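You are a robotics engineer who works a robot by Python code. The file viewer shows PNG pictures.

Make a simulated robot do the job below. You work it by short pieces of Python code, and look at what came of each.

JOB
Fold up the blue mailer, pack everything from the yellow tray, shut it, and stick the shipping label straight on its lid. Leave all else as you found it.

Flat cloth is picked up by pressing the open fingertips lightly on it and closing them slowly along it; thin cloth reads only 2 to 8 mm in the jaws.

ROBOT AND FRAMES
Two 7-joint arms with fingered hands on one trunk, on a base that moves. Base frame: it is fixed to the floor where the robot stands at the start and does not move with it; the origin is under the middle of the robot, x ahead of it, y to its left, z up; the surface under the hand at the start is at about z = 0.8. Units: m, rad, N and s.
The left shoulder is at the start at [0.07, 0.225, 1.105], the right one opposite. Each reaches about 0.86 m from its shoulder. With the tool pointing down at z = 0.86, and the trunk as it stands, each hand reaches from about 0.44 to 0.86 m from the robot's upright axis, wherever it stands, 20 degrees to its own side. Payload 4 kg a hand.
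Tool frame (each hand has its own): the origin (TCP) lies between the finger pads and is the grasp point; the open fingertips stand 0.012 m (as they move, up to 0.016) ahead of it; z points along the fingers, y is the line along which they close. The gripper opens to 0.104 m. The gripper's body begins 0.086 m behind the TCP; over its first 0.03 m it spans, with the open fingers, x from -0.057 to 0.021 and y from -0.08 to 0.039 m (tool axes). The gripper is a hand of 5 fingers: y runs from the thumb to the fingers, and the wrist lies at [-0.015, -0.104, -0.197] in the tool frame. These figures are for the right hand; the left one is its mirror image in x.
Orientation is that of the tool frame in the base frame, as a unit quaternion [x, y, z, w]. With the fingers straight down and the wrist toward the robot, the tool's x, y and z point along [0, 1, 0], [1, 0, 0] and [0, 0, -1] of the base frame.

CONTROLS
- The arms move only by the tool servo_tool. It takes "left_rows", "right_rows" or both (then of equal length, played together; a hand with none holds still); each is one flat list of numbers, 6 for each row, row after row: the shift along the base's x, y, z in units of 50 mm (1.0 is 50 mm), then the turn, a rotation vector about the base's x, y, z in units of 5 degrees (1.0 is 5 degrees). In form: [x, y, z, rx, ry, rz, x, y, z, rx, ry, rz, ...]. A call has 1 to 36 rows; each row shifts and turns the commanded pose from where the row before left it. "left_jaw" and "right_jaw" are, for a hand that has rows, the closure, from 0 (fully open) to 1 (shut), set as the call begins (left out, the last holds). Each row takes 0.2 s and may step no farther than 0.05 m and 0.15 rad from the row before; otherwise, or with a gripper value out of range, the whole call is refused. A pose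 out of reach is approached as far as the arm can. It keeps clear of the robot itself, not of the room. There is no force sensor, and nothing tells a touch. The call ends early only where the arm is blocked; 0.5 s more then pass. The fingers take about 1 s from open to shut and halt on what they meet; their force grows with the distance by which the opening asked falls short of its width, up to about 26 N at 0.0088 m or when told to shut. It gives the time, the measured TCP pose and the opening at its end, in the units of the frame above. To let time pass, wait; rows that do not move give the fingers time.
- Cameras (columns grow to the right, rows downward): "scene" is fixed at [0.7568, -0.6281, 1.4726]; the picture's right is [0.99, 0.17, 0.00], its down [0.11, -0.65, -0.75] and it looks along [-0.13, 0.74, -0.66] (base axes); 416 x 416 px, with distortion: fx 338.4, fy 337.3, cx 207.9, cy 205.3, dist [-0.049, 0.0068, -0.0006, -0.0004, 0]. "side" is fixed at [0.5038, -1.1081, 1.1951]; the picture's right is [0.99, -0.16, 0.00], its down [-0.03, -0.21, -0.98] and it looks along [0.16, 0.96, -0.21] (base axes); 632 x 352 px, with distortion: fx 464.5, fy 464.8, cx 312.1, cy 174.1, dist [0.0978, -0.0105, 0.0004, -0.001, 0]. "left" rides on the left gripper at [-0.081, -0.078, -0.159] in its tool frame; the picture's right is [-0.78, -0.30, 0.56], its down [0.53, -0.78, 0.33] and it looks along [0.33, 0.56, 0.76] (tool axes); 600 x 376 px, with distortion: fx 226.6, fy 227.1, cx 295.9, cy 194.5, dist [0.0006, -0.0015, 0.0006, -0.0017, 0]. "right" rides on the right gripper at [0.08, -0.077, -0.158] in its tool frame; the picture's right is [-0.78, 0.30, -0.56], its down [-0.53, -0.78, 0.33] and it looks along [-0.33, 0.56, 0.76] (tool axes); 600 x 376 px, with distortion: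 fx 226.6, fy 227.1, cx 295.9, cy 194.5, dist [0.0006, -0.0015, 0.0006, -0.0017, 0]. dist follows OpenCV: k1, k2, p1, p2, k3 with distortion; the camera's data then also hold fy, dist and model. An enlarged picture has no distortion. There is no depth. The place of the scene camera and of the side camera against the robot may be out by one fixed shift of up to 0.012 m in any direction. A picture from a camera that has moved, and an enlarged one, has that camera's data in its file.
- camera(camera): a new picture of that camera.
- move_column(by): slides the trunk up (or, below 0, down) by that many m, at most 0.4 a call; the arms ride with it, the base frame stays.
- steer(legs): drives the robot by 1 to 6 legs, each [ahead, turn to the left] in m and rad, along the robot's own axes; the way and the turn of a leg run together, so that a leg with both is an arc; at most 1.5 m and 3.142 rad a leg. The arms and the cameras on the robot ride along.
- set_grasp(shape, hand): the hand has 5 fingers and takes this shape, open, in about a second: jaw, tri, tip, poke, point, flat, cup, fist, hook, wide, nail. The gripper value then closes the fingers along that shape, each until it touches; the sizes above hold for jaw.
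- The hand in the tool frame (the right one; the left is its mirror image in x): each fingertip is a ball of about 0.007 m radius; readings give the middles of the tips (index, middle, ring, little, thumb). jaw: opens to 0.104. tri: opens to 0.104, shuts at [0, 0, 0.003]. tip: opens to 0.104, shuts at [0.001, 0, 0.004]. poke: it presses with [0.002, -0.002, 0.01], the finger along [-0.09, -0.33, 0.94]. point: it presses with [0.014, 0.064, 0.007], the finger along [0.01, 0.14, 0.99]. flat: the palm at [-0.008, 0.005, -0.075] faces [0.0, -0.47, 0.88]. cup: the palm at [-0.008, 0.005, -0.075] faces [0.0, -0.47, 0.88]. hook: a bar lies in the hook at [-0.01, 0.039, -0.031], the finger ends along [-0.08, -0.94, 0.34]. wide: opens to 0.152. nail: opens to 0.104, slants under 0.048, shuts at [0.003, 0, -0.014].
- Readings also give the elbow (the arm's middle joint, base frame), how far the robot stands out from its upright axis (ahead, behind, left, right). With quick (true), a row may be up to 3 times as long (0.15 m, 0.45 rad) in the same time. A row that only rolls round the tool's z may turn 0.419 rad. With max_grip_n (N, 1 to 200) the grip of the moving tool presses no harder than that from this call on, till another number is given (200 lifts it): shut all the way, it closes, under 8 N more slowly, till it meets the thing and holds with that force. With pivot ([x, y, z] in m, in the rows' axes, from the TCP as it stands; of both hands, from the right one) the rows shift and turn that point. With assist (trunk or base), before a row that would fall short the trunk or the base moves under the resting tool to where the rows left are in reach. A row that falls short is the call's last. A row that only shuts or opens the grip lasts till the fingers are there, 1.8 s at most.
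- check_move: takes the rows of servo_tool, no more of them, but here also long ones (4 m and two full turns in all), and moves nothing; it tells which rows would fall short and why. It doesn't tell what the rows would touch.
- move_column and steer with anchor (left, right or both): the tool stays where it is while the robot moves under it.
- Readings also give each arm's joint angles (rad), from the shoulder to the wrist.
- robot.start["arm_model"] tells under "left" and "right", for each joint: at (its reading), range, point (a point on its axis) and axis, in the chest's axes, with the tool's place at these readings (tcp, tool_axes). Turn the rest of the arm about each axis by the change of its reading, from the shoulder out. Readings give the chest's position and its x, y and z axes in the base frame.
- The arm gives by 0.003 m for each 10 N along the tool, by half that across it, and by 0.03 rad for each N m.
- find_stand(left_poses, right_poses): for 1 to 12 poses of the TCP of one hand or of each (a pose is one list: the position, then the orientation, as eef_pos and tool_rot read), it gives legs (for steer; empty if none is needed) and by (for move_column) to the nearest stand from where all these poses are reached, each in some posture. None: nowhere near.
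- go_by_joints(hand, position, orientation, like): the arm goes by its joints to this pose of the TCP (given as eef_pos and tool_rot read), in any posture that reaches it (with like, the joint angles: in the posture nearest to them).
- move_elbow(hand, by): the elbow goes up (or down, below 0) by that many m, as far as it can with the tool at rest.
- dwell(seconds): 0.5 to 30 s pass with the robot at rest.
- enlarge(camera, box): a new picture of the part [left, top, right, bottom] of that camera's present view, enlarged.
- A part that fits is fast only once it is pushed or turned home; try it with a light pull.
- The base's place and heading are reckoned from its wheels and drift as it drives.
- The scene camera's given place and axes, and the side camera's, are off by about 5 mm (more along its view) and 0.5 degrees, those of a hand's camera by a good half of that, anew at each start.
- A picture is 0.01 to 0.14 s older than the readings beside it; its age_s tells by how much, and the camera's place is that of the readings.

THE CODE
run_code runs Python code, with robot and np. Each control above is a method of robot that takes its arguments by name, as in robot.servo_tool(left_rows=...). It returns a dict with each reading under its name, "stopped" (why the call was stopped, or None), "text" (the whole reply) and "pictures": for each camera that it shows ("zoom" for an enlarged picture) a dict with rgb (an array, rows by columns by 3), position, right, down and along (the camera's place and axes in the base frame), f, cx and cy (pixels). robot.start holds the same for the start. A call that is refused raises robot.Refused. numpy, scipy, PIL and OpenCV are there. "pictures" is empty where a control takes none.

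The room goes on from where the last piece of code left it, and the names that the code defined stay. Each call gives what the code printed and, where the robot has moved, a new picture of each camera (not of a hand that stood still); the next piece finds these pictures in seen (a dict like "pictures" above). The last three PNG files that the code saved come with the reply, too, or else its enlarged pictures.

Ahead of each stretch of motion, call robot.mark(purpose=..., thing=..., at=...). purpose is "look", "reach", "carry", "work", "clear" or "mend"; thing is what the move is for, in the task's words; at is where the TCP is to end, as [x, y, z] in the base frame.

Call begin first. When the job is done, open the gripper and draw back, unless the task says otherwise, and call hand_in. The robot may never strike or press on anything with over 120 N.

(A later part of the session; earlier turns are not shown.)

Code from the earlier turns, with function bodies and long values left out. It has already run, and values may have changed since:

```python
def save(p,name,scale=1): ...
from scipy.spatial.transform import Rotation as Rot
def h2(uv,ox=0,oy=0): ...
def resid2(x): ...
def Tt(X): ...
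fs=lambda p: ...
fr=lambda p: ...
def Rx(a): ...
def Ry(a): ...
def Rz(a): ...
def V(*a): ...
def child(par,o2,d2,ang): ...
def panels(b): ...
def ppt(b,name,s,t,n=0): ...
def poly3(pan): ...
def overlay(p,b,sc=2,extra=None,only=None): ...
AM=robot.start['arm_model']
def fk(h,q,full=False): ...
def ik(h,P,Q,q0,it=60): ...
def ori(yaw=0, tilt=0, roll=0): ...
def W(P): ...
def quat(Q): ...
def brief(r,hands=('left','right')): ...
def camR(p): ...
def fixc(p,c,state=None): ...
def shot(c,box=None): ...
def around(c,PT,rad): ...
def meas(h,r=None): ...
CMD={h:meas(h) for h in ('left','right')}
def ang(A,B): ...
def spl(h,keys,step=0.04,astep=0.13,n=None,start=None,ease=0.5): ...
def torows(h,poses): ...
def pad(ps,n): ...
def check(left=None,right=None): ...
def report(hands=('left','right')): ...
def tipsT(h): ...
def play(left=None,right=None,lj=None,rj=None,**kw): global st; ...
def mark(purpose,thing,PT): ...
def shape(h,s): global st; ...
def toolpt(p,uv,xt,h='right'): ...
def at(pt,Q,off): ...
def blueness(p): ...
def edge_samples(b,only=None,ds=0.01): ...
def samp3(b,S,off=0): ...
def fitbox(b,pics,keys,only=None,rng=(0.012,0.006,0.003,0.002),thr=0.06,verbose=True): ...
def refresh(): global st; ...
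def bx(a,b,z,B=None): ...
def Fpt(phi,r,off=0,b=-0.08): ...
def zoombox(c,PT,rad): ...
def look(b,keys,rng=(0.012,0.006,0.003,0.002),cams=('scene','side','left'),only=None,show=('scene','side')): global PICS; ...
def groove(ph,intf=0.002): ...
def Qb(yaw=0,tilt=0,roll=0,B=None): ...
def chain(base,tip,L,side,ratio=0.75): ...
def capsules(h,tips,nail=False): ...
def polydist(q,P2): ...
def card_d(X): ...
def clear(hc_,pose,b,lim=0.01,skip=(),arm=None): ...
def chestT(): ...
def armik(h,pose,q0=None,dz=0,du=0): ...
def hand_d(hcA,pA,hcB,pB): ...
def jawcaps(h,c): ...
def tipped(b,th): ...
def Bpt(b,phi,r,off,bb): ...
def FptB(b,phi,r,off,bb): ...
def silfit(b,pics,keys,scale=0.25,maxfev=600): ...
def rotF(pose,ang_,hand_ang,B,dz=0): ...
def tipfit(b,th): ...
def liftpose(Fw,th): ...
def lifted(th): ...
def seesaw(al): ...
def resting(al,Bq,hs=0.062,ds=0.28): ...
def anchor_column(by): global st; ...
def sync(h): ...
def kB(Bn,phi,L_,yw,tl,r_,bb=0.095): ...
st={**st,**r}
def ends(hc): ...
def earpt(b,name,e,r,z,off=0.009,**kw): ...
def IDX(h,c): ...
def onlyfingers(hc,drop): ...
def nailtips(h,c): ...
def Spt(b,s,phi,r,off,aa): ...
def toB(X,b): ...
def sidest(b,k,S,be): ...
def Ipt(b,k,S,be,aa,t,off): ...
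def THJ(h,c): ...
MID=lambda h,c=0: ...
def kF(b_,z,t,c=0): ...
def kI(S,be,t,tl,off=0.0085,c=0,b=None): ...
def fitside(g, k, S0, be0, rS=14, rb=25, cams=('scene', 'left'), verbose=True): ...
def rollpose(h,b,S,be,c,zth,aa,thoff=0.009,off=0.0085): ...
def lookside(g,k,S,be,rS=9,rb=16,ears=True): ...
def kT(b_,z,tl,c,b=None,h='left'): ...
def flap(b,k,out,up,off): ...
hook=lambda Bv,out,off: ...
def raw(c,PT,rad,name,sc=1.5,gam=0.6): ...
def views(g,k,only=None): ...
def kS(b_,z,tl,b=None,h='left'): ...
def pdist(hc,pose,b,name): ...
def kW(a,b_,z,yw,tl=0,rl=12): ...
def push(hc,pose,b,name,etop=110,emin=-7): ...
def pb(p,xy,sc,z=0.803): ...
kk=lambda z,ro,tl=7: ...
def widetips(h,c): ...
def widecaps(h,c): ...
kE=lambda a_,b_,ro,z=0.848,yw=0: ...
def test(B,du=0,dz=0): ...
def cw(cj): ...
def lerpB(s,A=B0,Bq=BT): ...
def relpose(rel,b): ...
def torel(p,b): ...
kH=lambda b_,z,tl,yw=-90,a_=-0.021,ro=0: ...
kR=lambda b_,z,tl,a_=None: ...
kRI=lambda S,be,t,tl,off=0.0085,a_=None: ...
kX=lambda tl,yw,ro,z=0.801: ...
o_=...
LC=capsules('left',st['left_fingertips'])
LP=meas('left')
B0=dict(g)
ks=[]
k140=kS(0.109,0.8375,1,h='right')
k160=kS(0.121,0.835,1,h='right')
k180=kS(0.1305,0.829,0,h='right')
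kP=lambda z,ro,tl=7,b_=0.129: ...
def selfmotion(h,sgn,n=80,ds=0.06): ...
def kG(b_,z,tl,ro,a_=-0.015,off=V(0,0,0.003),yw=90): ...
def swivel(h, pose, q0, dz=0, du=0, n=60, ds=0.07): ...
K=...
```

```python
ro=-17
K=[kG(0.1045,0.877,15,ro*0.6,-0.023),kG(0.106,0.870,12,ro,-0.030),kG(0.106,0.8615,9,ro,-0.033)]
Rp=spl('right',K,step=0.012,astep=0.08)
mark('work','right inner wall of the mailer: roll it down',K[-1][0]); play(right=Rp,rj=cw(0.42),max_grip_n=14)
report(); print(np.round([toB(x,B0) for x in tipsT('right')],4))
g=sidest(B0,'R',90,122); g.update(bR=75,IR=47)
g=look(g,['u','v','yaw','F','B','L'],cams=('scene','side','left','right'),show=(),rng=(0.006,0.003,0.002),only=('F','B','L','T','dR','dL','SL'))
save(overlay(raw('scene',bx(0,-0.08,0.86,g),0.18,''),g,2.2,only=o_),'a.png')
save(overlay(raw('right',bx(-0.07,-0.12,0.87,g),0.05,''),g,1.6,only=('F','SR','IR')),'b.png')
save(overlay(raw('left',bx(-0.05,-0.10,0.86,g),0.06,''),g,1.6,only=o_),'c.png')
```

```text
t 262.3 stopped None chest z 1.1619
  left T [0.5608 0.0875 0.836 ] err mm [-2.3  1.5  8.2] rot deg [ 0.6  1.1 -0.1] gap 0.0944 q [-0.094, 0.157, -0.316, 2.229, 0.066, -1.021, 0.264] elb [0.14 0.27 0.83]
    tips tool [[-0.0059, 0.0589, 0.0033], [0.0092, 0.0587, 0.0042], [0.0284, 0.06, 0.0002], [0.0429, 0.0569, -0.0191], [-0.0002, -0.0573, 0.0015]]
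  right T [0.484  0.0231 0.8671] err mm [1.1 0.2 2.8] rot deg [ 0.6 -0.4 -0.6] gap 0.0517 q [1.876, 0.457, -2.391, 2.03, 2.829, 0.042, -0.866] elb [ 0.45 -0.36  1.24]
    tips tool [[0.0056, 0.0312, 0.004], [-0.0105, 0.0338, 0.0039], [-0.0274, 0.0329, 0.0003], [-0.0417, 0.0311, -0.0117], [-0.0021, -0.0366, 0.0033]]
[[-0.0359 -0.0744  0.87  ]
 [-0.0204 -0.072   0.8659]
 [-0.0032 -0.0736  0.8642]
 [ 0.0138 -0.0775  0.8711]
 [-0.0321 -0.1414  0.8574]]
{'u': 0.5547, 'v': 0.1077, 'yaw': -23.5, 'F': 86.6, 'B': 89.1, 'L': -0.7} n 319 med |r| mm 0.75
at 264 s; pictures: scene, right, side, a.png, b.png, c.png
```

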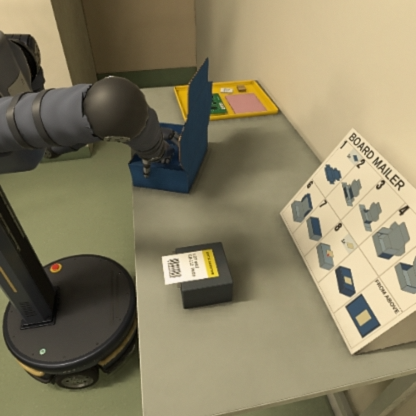

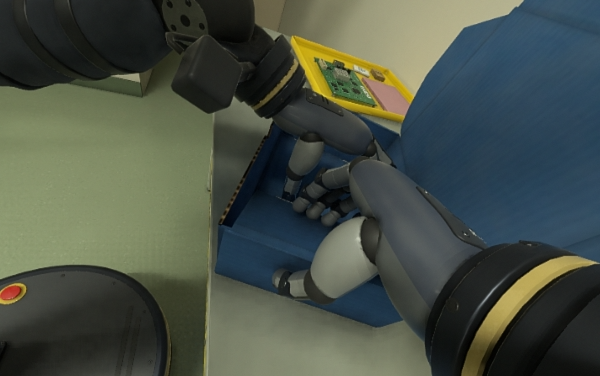

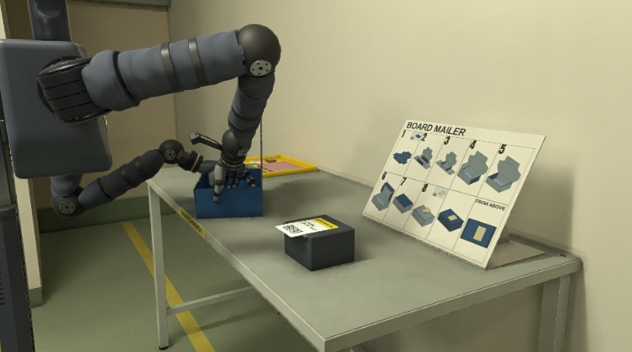

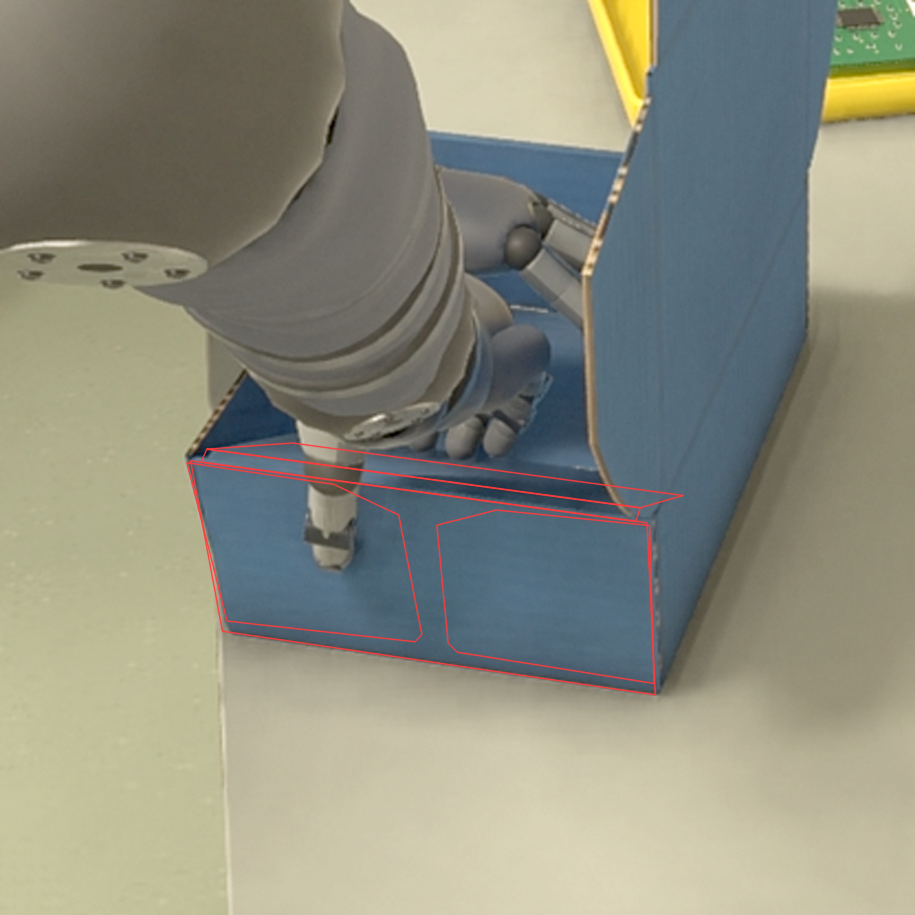

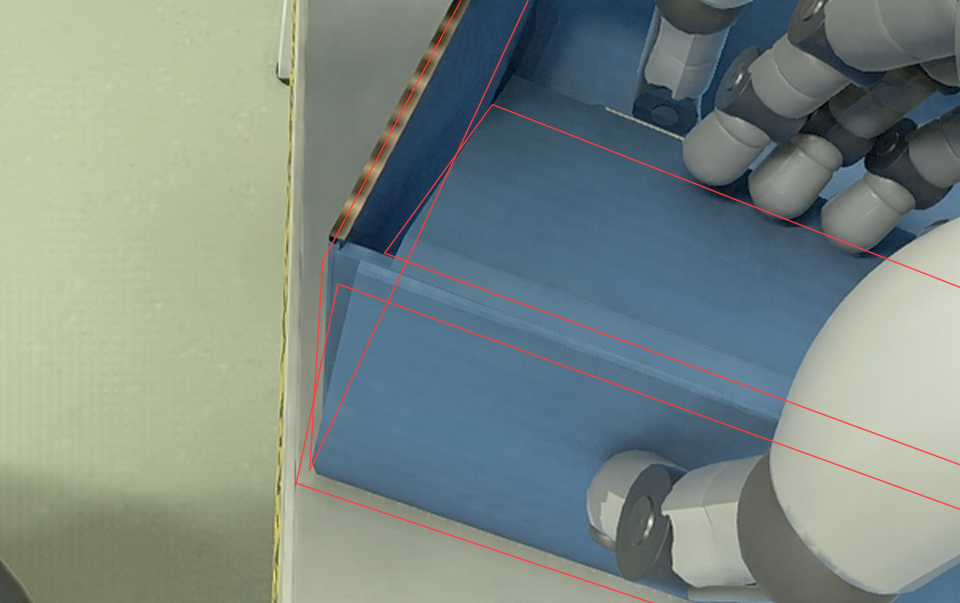

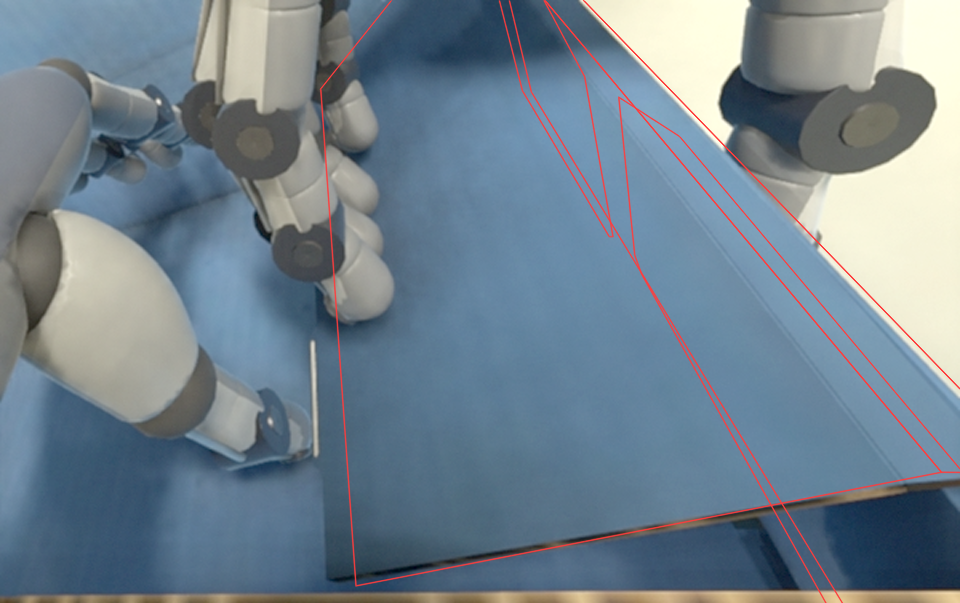

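```python
K=[kG(0.1085,0.849,5,ro,-0.034)]
mark('work','right inner wall of the mailer: roll it down',K[-1][0]); play(right=spl('right',K,n=3))
report(('right',)); P,Q=meas('right'); ez=(P-CMD['right'][0])[2]
if ez<0.005:
    K=[kG(0.110,0.8385,1,ro,-0.035)]
    play(right=spl('right',K,n=3),rj=cw(0.48)); report(('right',))
print(np.round([toB(x,B0) for x in tipsT('right')],4))
g=sidest(B0,'R',90,140); g.update(bR=95,IR=45)
save(overlay(raw('scene',bx(0,-0.08,0.86,g),0.18,''),g,2.2,only=o_),'a.png')
save(overlay(raw('right',bx(-0.07,-0.12,0.87,g),0.05,''),g,1.6,only=('F','SR','IR')),'b.png')
save(overlay(raw('left',bx(-0.05,-0.10,0.85,g),0.06,''),g,1.6,only=('SR','IR','bR')),'c.png')
```

```text
t 265.5 stopped None chest z 1.1607
  right T [0.4801 0.0227 0.855 ] err mm [-1.   1.4  3.1] rot deg [ 0.6 -0.1 -0.2] gap 0.0583 q [1.894, 0.389, -2.429, 1.997, 2.847, 0.003, -0.84] elb [ 0.45 -0.34  1.24]
    tips tool [[0.0057, 0.0374, 0.0039], [-0.0106, 0.0377, 0.0034], [-0.0283, 0.0376, 0.0], [-0.0428, 0.0402, -0.0121], [0.0006, -0.0365, 0.0037]]
t 266.6 stopped None chest z 1.1607
  right T [0.4813 0.0218 0.8435] err mm [1.6 1.4 2.1] rot deg [ 0.8 -0.5 -0.4] gap 0.0537 q [1.908, 0.319, -2.463, 1.957, 2.861, -0.03, -0.81] elb [ 0.46 -0.31  1.25]
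    tips tool [[0.0061, 0.0336, 0.0038], [-0.0108, 0.0337, 0.0041], [-0.028, 0.0334, 0.0004], [-0.0427, 0.0366, -0.0123], [-0.0007, -0.0355, 0.0024]]
[[-0.0397 -0.0744  0.8427]
 [-0.0236 -0.0744  0.8375]
 [-0.0061 -0.0748  0.8361]
 [ 0.0117 -0.0721  0.8441]
 [-0.0336 -0.1436  0.8399]]
at 267 s; pictures: scene, right, side, a.png, b.png, c.png
```

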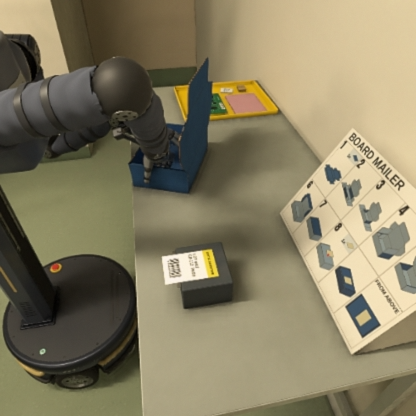

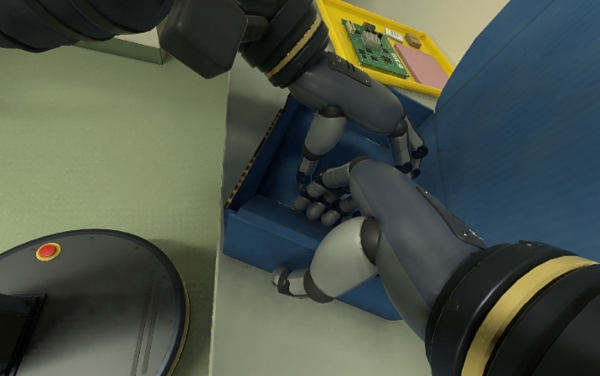

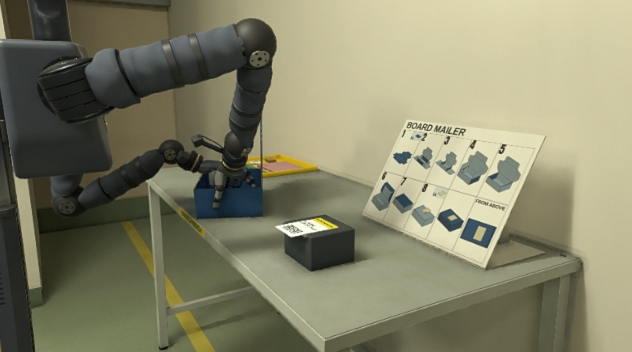

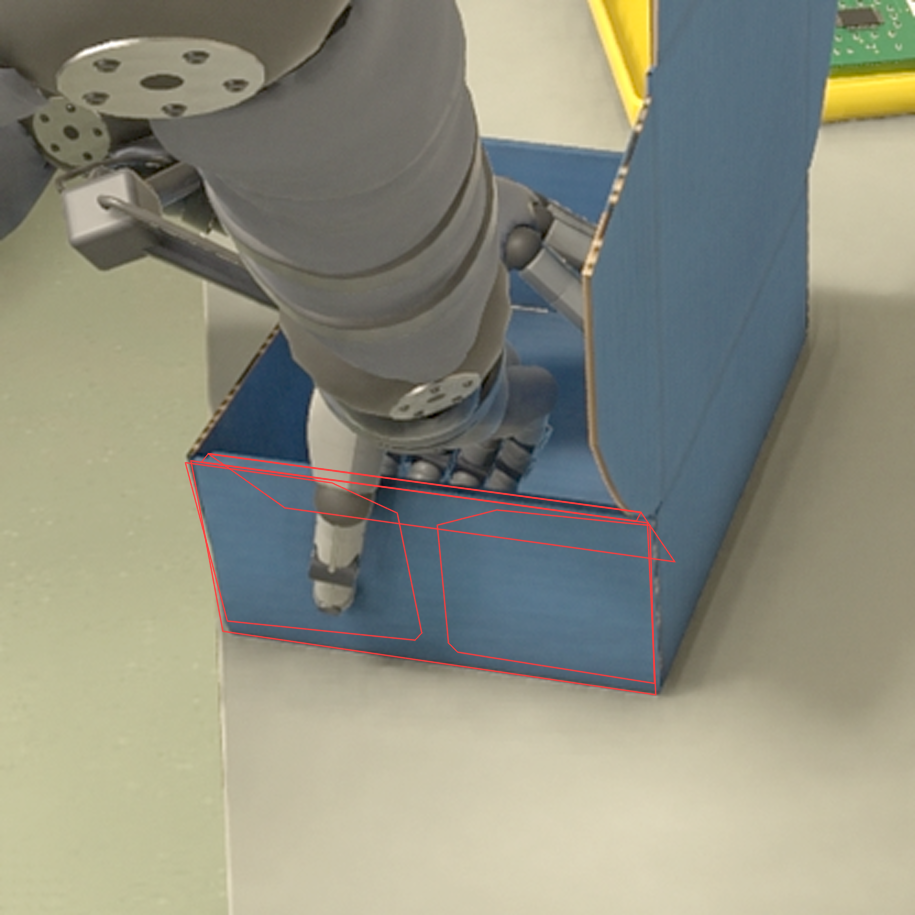

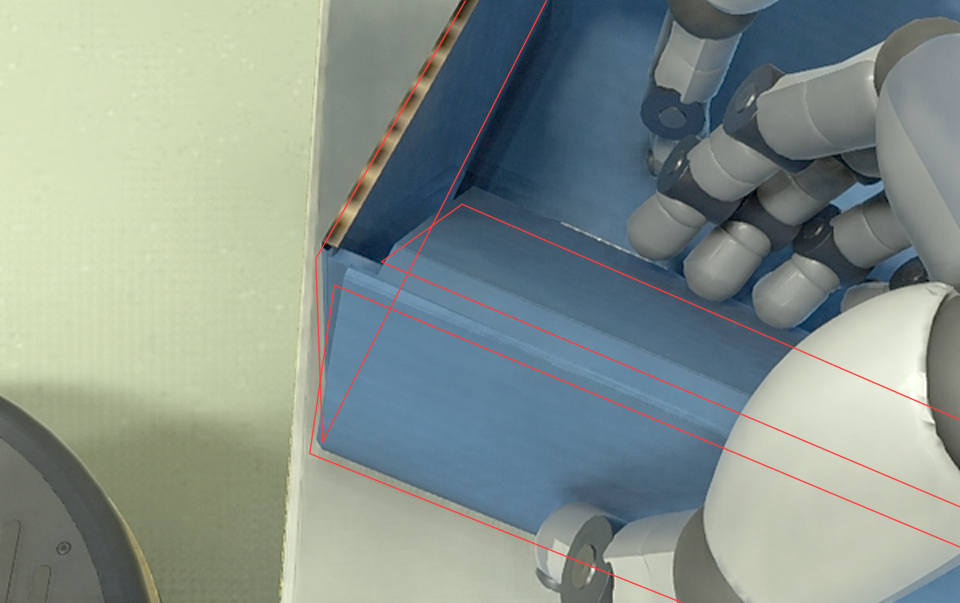

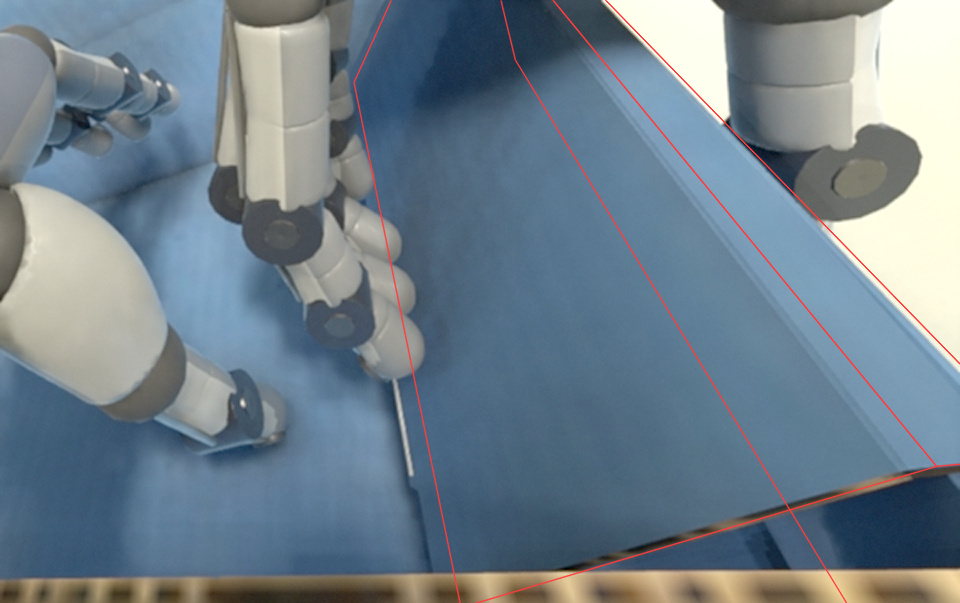

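```python
k1=kG(0.121,0.836,1,ro,-0.035); k2=kG(0.1310,0.830,1,ro,-0.035); k3=kG(0.130,0.824,5,ro,-0.035); k4=kG(0.130,0.809,5,ro,-0.035)
if check(right=spl('right',[k1,k2,k3,k4],step=0.005)):
    mark('work','right inner wall: press it out against the ears',k2[0])
    play(right=spl('right',[k1],n=3),rj=cw(0.7),max_grip_n=14); report(('right',))
    play(right=spl('right',[k2],n=3)+[(k2[0]-V(0,0,0.002),k2[1])],rj=1.0,max_grip_n=24); report(('right',))
    print(np.round([toB(x,B0) for x in tipsT('right')],4))
    g=sidest(B0,'R',90,180)
    save(raw('left',bx(-0.045,-0.125,0.805,g),0.03,'',gam=0.4),'a.png',2)
    save(overlay(raw('right',bx(-0.07,-0.12,0.87,g),0.05,''),g,1.6,only=('F',)),'b.png')
    save(raw('left',bx(0.0,-0.12,0.84,g),0.08,'',gam=0.5),'c.png',1.8)
```

```text
check(10 rows): every row is in reach
t 270.6 stopped None chest z 1.1608
  right T [0.477  0.0126 0.8405] err mm [1.7 2.3 1.6] rot deg [ 0.6 -0.5 -0.4] gap 0.0401 q [1.906, 0.346, -2.473, 1.977, 2.843, -0.024, -0.817] elb [ 0.45 -0.33  1.25]
    tips tool [[0.0057, 0.0271, 0.0033], [-0.0109, 0.0292, 0.0042], [-0.028, 0.032, 0.0003], [-0.0425, 0.027, -0.0112], [0.0001, -0.0221, 0.0015]]
t 271.9 stopped None chest z 1.1605
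  right T [0.4721 0.0038 0.8358] err mm [0.8 2.6 4.9] rot deg [ 0.7 -0.3 -0.4] gap 0.0294 q [1.894, 0.374, -2.482, 1.991, 2.82, -0.017, -0.826] elb [ 0.45 -0.33  1.25]
    tips tool [[0.0059, 0.0212, 0.0029], [-0.0105, 0.0224, 0.0042], [-0.0287, 0.0254, -0.0002], [-0.0436, 0.0244, -0.0125], [0.0012, -0.0135, 0.0006]]
[[-0.0406 -0.107   0.8354]
 [-0.0253 -0.1058  0.8294]
 [-0.0066 -0.103   0.8283]
 [ 0.0112 -0.1044  0.8357]
 [-0.0359 -0.1418  0.8352]]
at 273 s; pictures: scene, right, side, a.png, b.png, c.png
```

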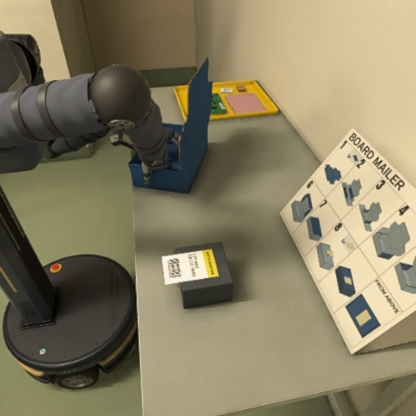

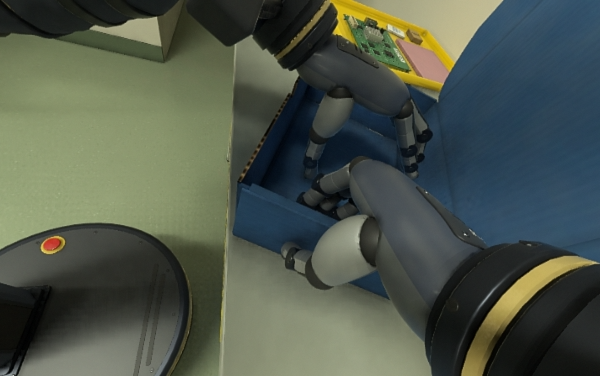

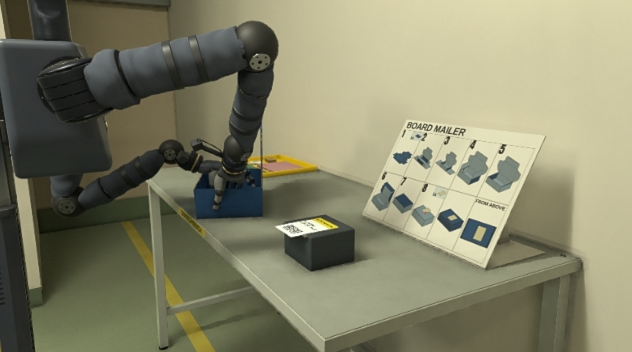

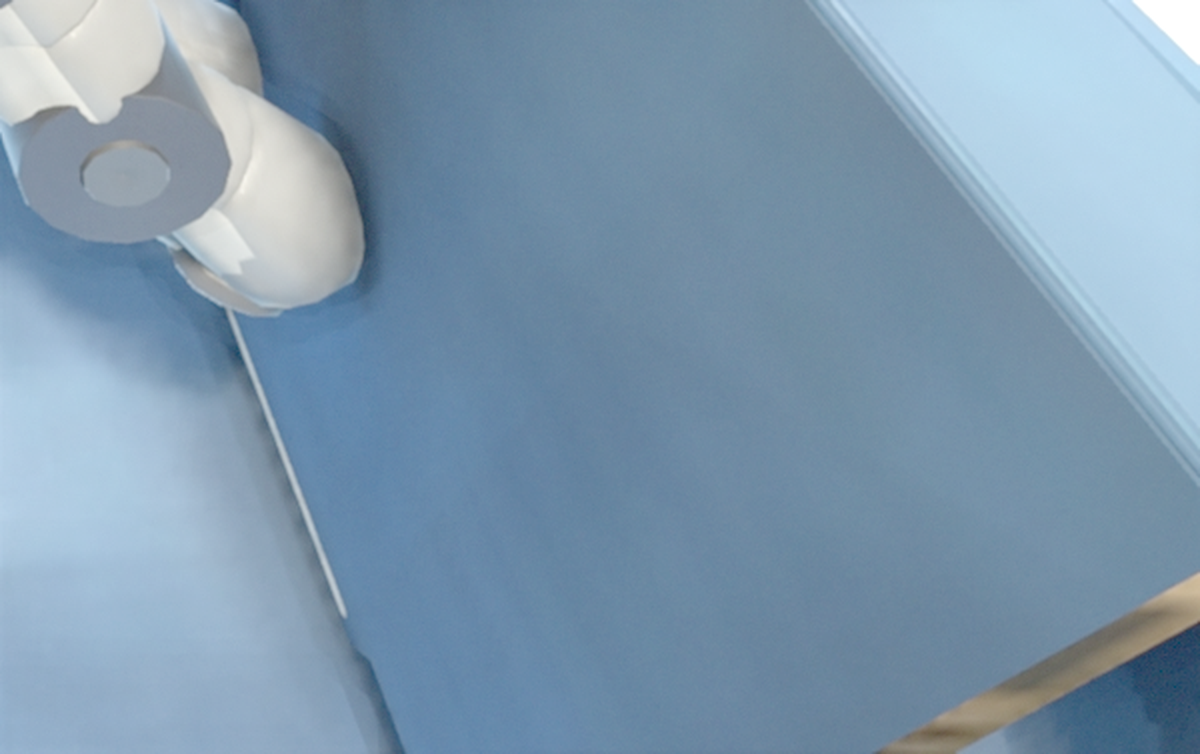

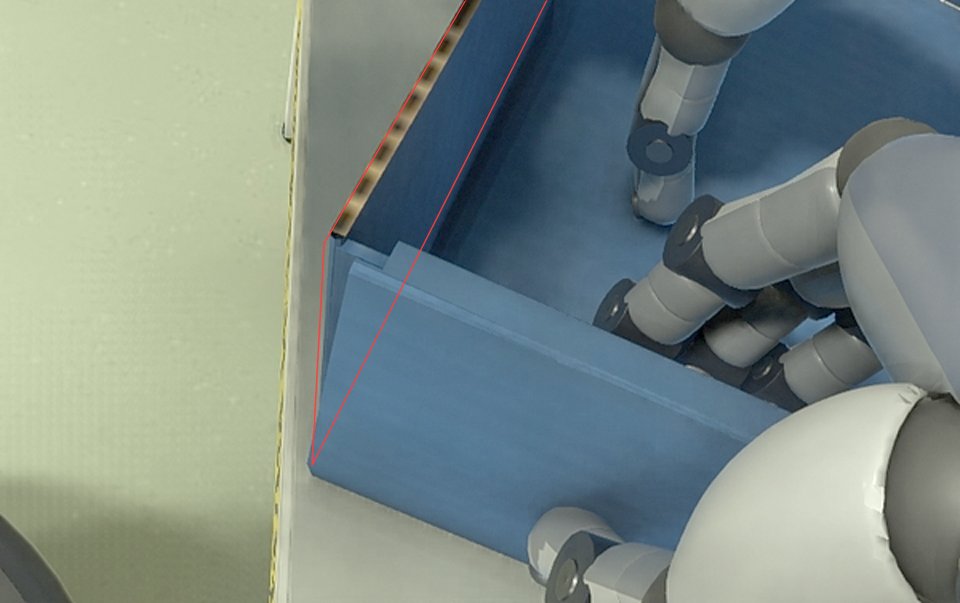

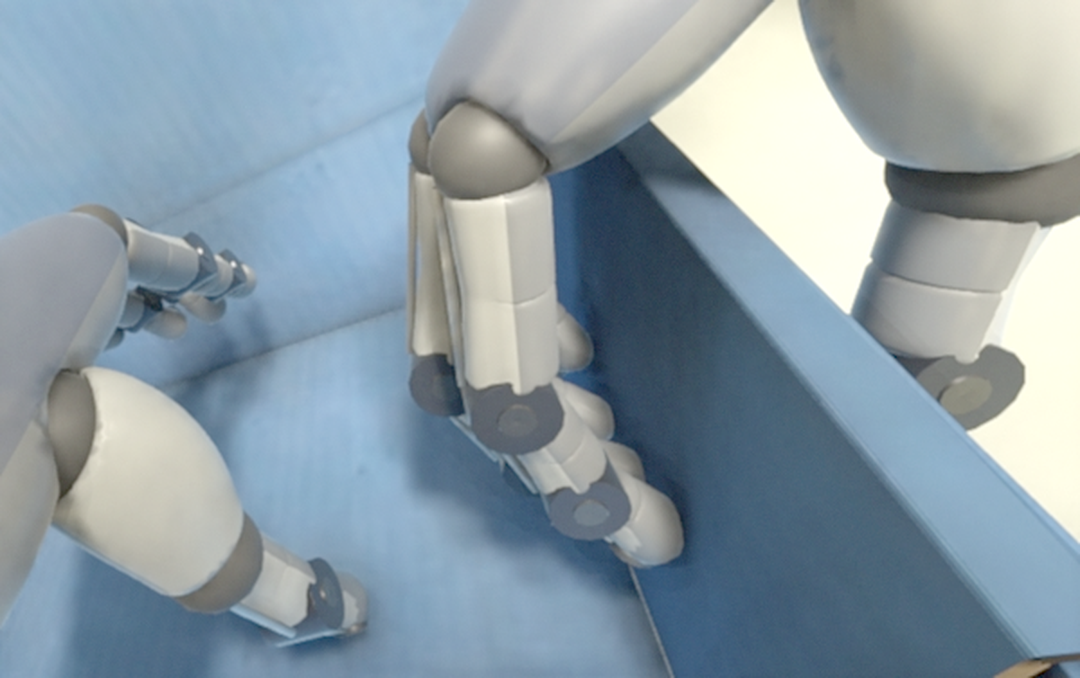

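```python
k=kG(0.1325,0.8355,8,ro,-0.035)
mark('work','right inner wall: ease its tabs over the floor',k[0])
play(right=spl('right',[k],n=4),rj=1.0,max_grip_n=30); report()
print(np.round([toB(x,B0) for x in tipsT('right')],4))
save(raw('left',bx(-0.045,-0.125,0.805,g),0.03,'',gam=0.4),'a.png',2)
save(overlay(raw('right',bx(-0.07,-0.12,0.87,g),0.05,''),g,1.6,only=('F',)),'b.png')
save(raw('left',bx(0.0,-0.12,0.84,g),0.08,'',gam=0.5),'c.png',1.8)
```

```text
t 274.2 stopped None chest z 1.1611
  left T [0.5623 0.0867 0.8344] err mm [-0.8  0.7  6.6] rot deg [ 0.5  1.2 -0.2] gap 0.0937 q [-0.094, 0.155, -0.316, 2.229, 0.066, -1.019, 0.265] elb [0.14 0.27 0.84]
    tips tool [[-0.0059, 0.0589, 0.0033], [0.0092, 0.0587, 0.0042], [0.0284, 0.06, 0.0002], [0.0429, 0.0569, -0.0191], [-0.0022, -0.0563, 0.0007]]
  right T [ 0.4701 -0.0012  0.8355] err mm [-0.4 -0.7 -2.8] rot deg [ 0.2 -0.  -0.3] gap 0.0153 q [1.819, 0.503, -2.431, 2.042, 2.747, 0.049, -0.876] elb [ 0.45 -0.37  1.22]
    tips tool [[0.0067, 0.0113, 0.0021], [-0.0109, 0.0142, 0.0023], [-0.027, 0.0168, -0.0009], [-0.042, 0.0181, -0.0127], [-0.0001, -0.0079, -0.0001]]
[[-0.0408 -0.1222  0.837 ]
 [-0.0239 -0.1194  0.8321]
 [-0.0074 -0.1173  0.8307]
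 [ 0.0104 -0.1178  0.8377]
 [-0.0345 -0.1416  0.8345]]
at 275 s; pictures: scene, right, side, a.png, b.png, c.png
```

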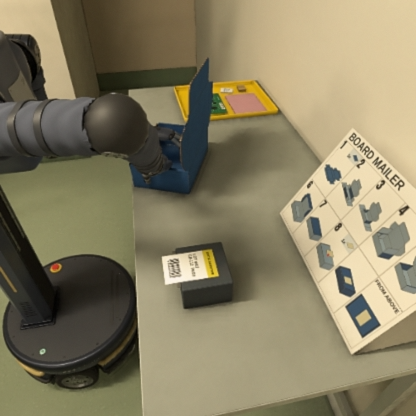

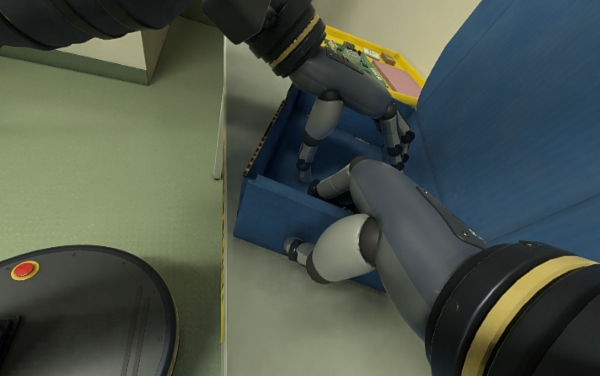

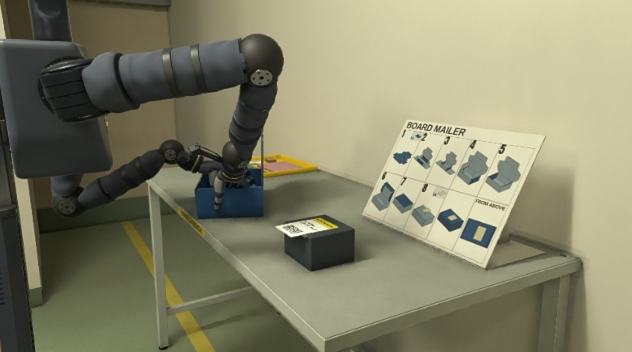

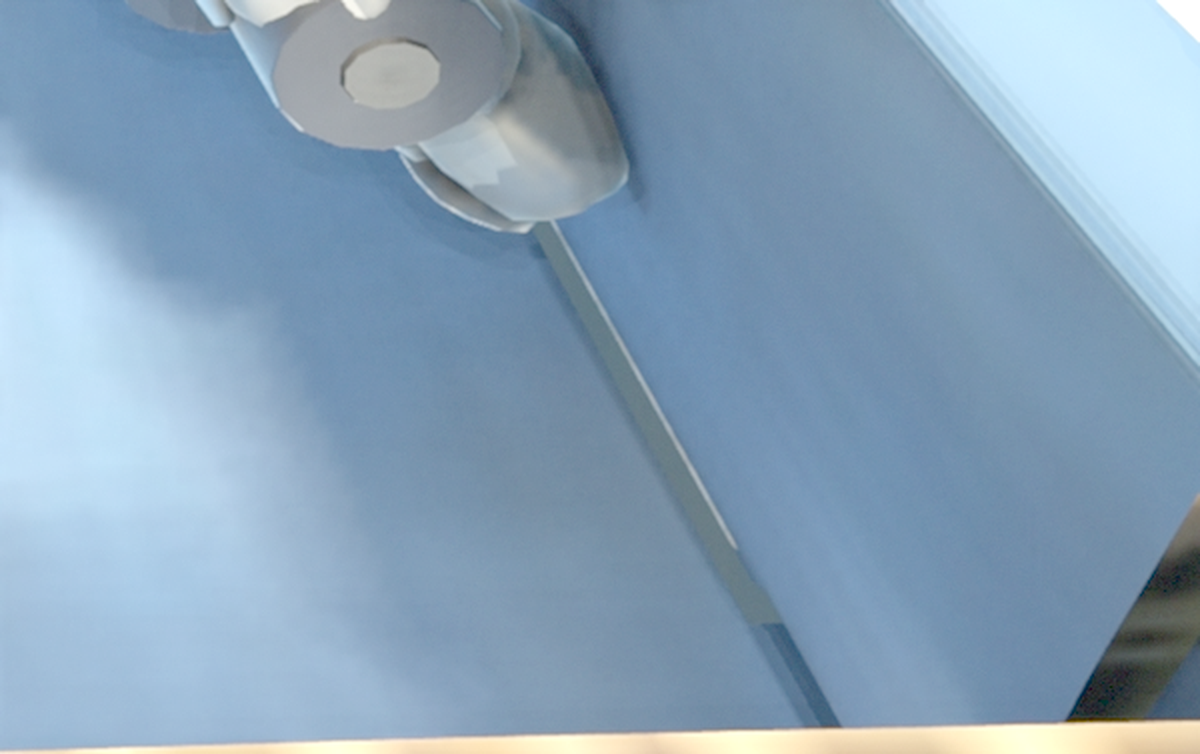

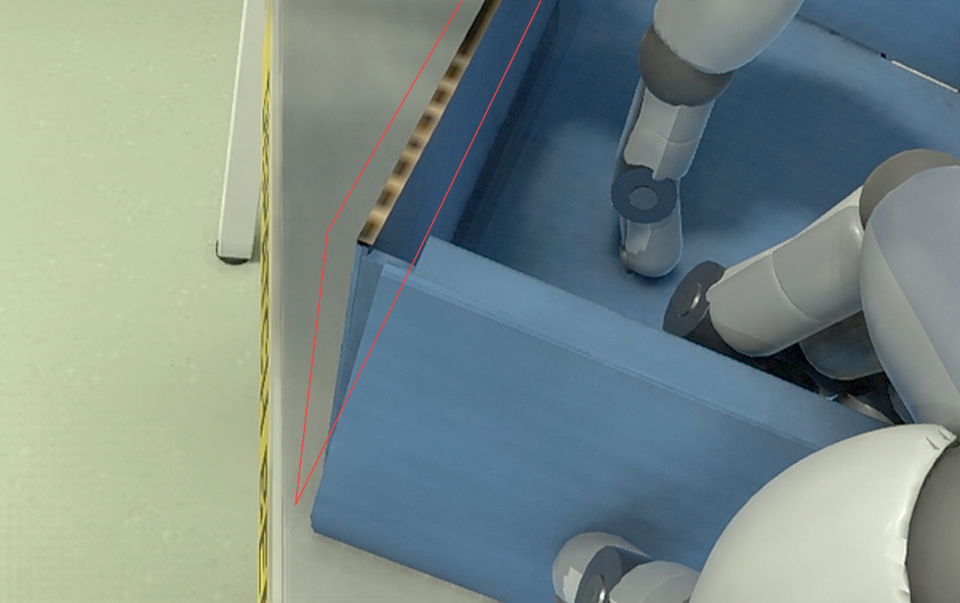

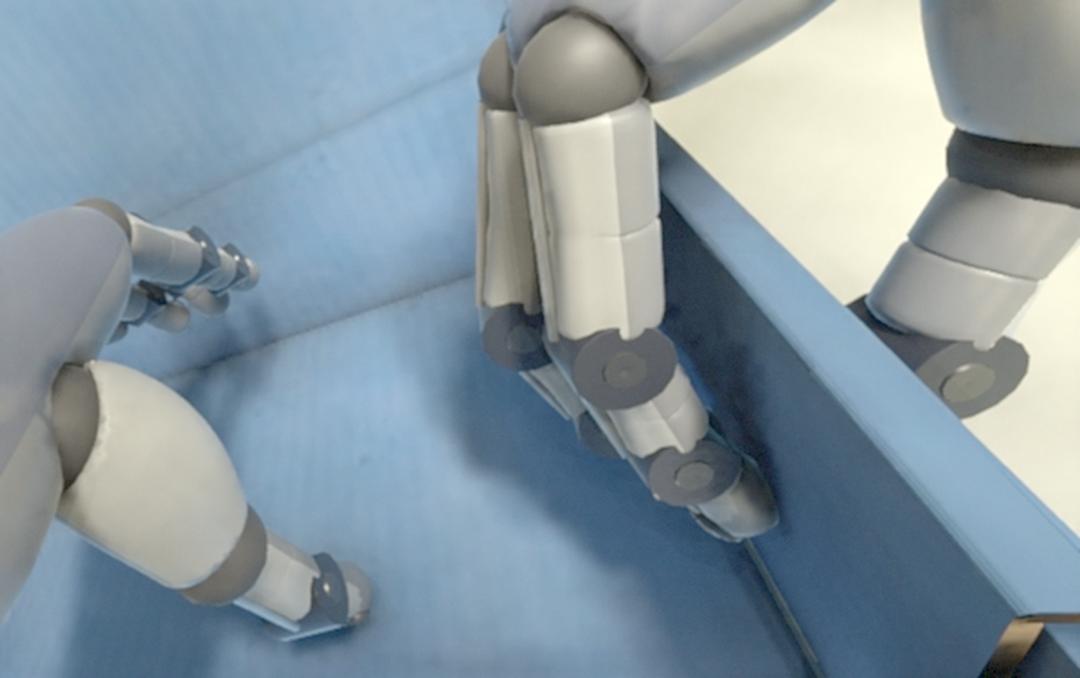

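```python
k3=kG(0.1315,0.824,5,-18,-0.035,off=V(0,0.002,0.003)); k4=kG(0.1315,0.810,5,-18,-0.035,off=V(0,0.002,0.003))
mark('work','right inner wall: press its top down',k4[0])
play(right=spl('right',[k3,k4],step=0.005),rj=1.0,max_grip_n=7); report()
print(np.round([toB(x,B0) for x in tipsT('right')],4))
save(raw('left',bx(-0.05,-0.125,0.805,g),0.025,'',gam=0.4),'a.png',2)
save(raw('right',bx(-0.07,-0.13,0.88,g),0.03,''),'b.png',1.6)
save(raw('left',bx(0.0,-0.12,0.85,g),0.08,'',gam=0.5),'c.png',1.8)
```

```text
t 276.8 stopped None chest z 1.1599
  left T [0.5604 0.0873 0.8353] err mm [-2.7  1.2  7.5] rot deg [ 0.4  0.9 -0. ] gap 0.0921 q [-0.099, 0.154, -0.316, 2.225, 0.063, -1.007, 0.265] elb [0.14 0.27 0.83]
    tips tool [[-0.0059, 0.0589, 0.0033], [0.0092, 0.0587, 0.0042], [0.0284, 0.06, 0.0002], [0.0429, 0.0569, -0.0191], [-0.0004, -0.0553, 0.001]]
  right T [ 0.4717 -0.0014  0.8245] err mm [ 1.5 -0.1 11.8] rot deg [ 0.2 -2.2 -0.3] gap 0.0097 q [1.81, 0.45, -2.452, 2.002, 2.742, 0.044, -0.859] elb [ 0.45 -0.36  1.22]
    tips tool [[0.0059, 0.0105, 0.003], [-0.01, 0.0119, 0.0024], [-0.0265, 0.0122, -0.0009], [-0.0419, 0.0167, -0.0132], [0.0014, -0.0098, 0.0038]]
[[-0.0389 -0.1225  0.8243]
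 [-0.0234 -0.1212  0.8207]
 [-0.0066 -0.1212  0.8193]
 [ 0.0117 -0.1181  0.8273]
 [-0.0354 -0.1426  0.8202]]
at 278 s; pictures: scene, right, side, a.png, b.png, c.png
```

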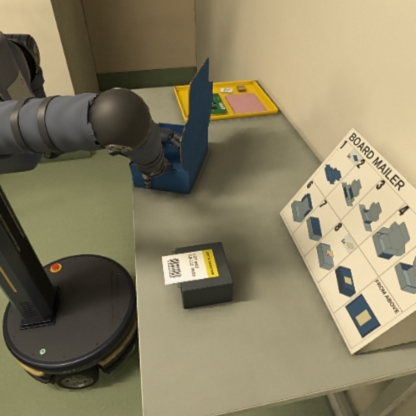

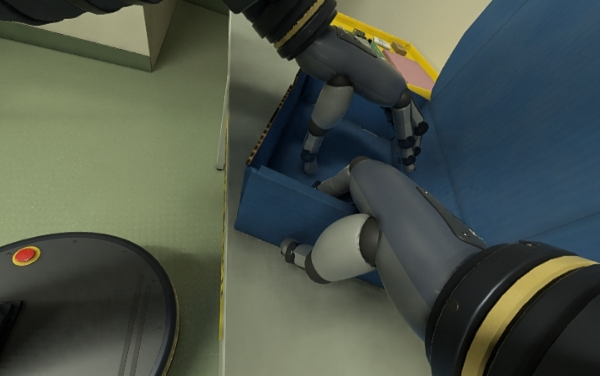

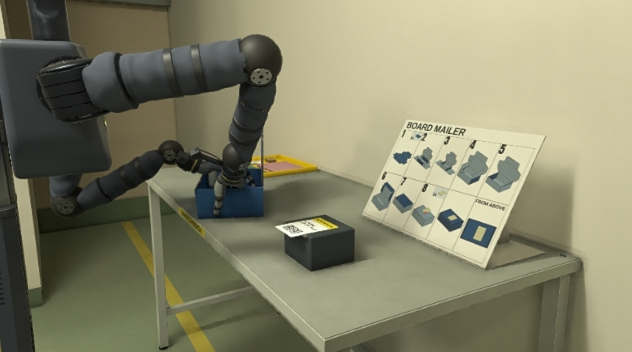

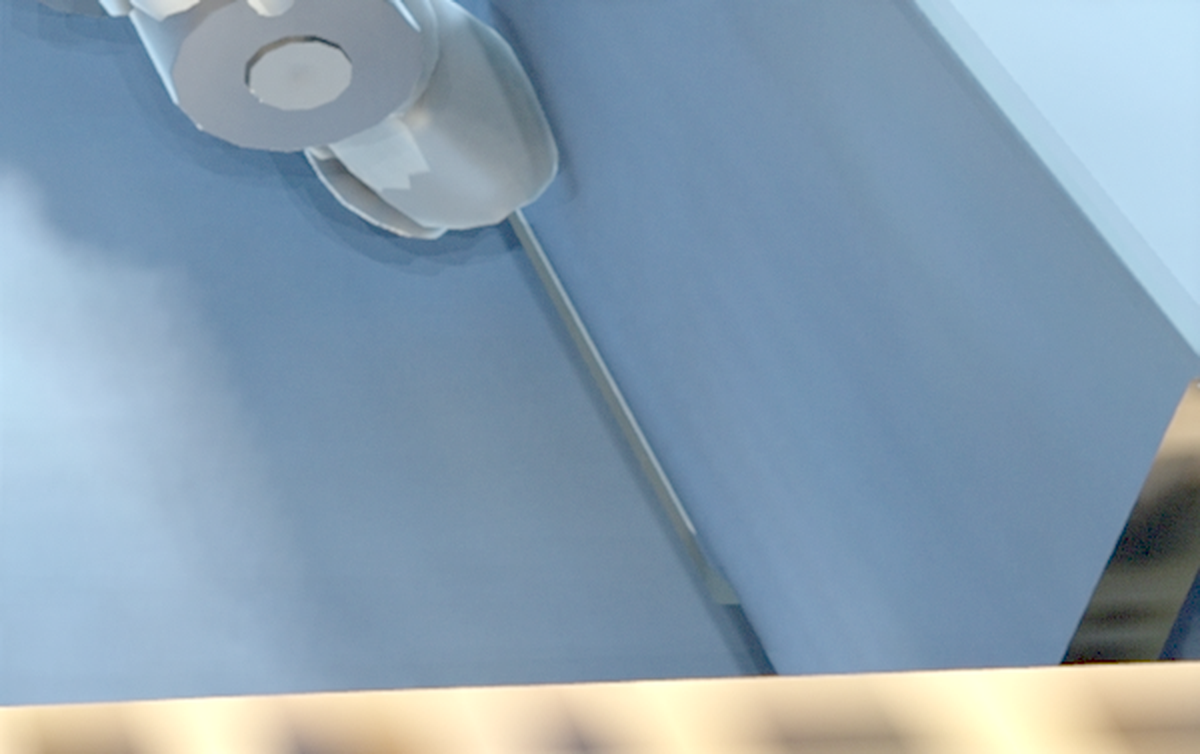

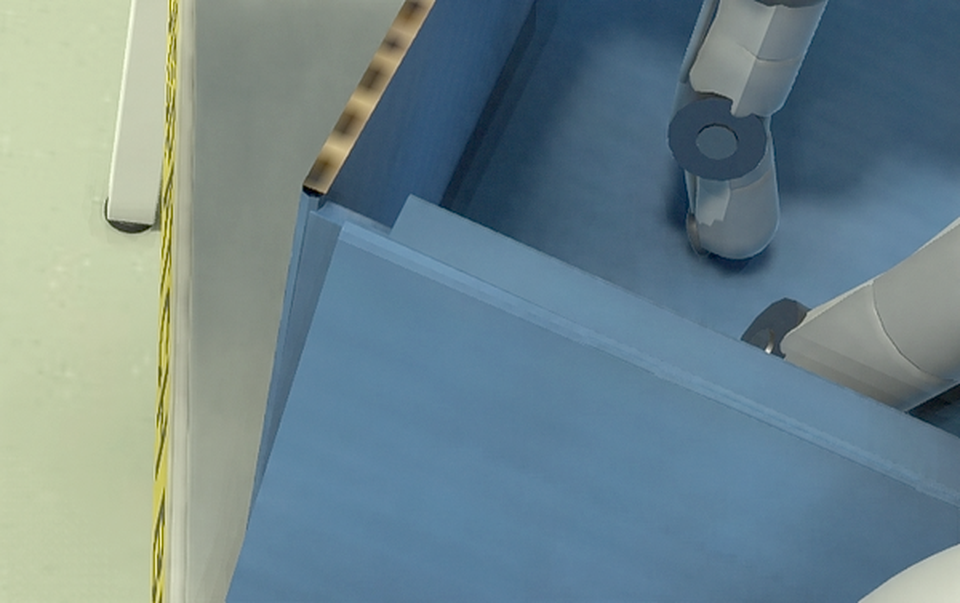

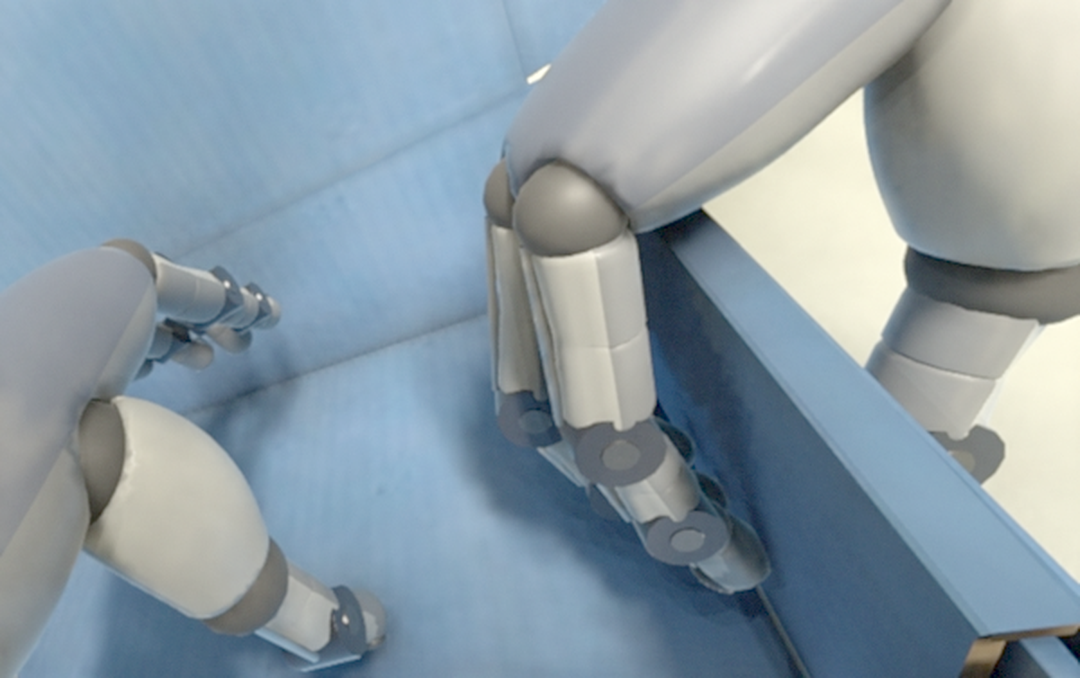

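```python
pa=raw('left',bx(-0.082,-0.13,0.886,g),0.012,'',gam=0.45); save(pa,'b.png',1.8)
P,Q=CMD['right']
play(right=spl('right',[(P-V(0,0,0.005),Q)],n=3)); report(('right',))
save(raw('left',bx(-0.05,-0.125,0.805,g),0.025,'',gam=0.4),'a.png',2)
pc=raw('left',bx(-0.082,-0.13,0.886,g),0.012,'',gam=0.45); save(pc,'c.png',1.8)
```

```text
t 281.2 stopped None chest z 1.1605
  right T [ 0.4745 -0.0014  0.8222] err mm [ 4.3 -0.1 14.5] rot deg [-0.1 -3.2 -0.4] gap 0.0113 q [1.812, 0.442, -2.459, 2.004, 2.735, 0.065, -0.859] elb [ 0.45 -0.36  1.22]
    tips tool [[0.0059, 0.0105, 0.003], [-0.01, 0.0119, 0.0024], [-0.0265, 0.0122, -0.0009], [-0.0444, 0.0162, -0.0126], [0.0036, -0.0116, 0.0021]]
at 282 s; pictures: scene, side, b.png, a.png, c.png
```

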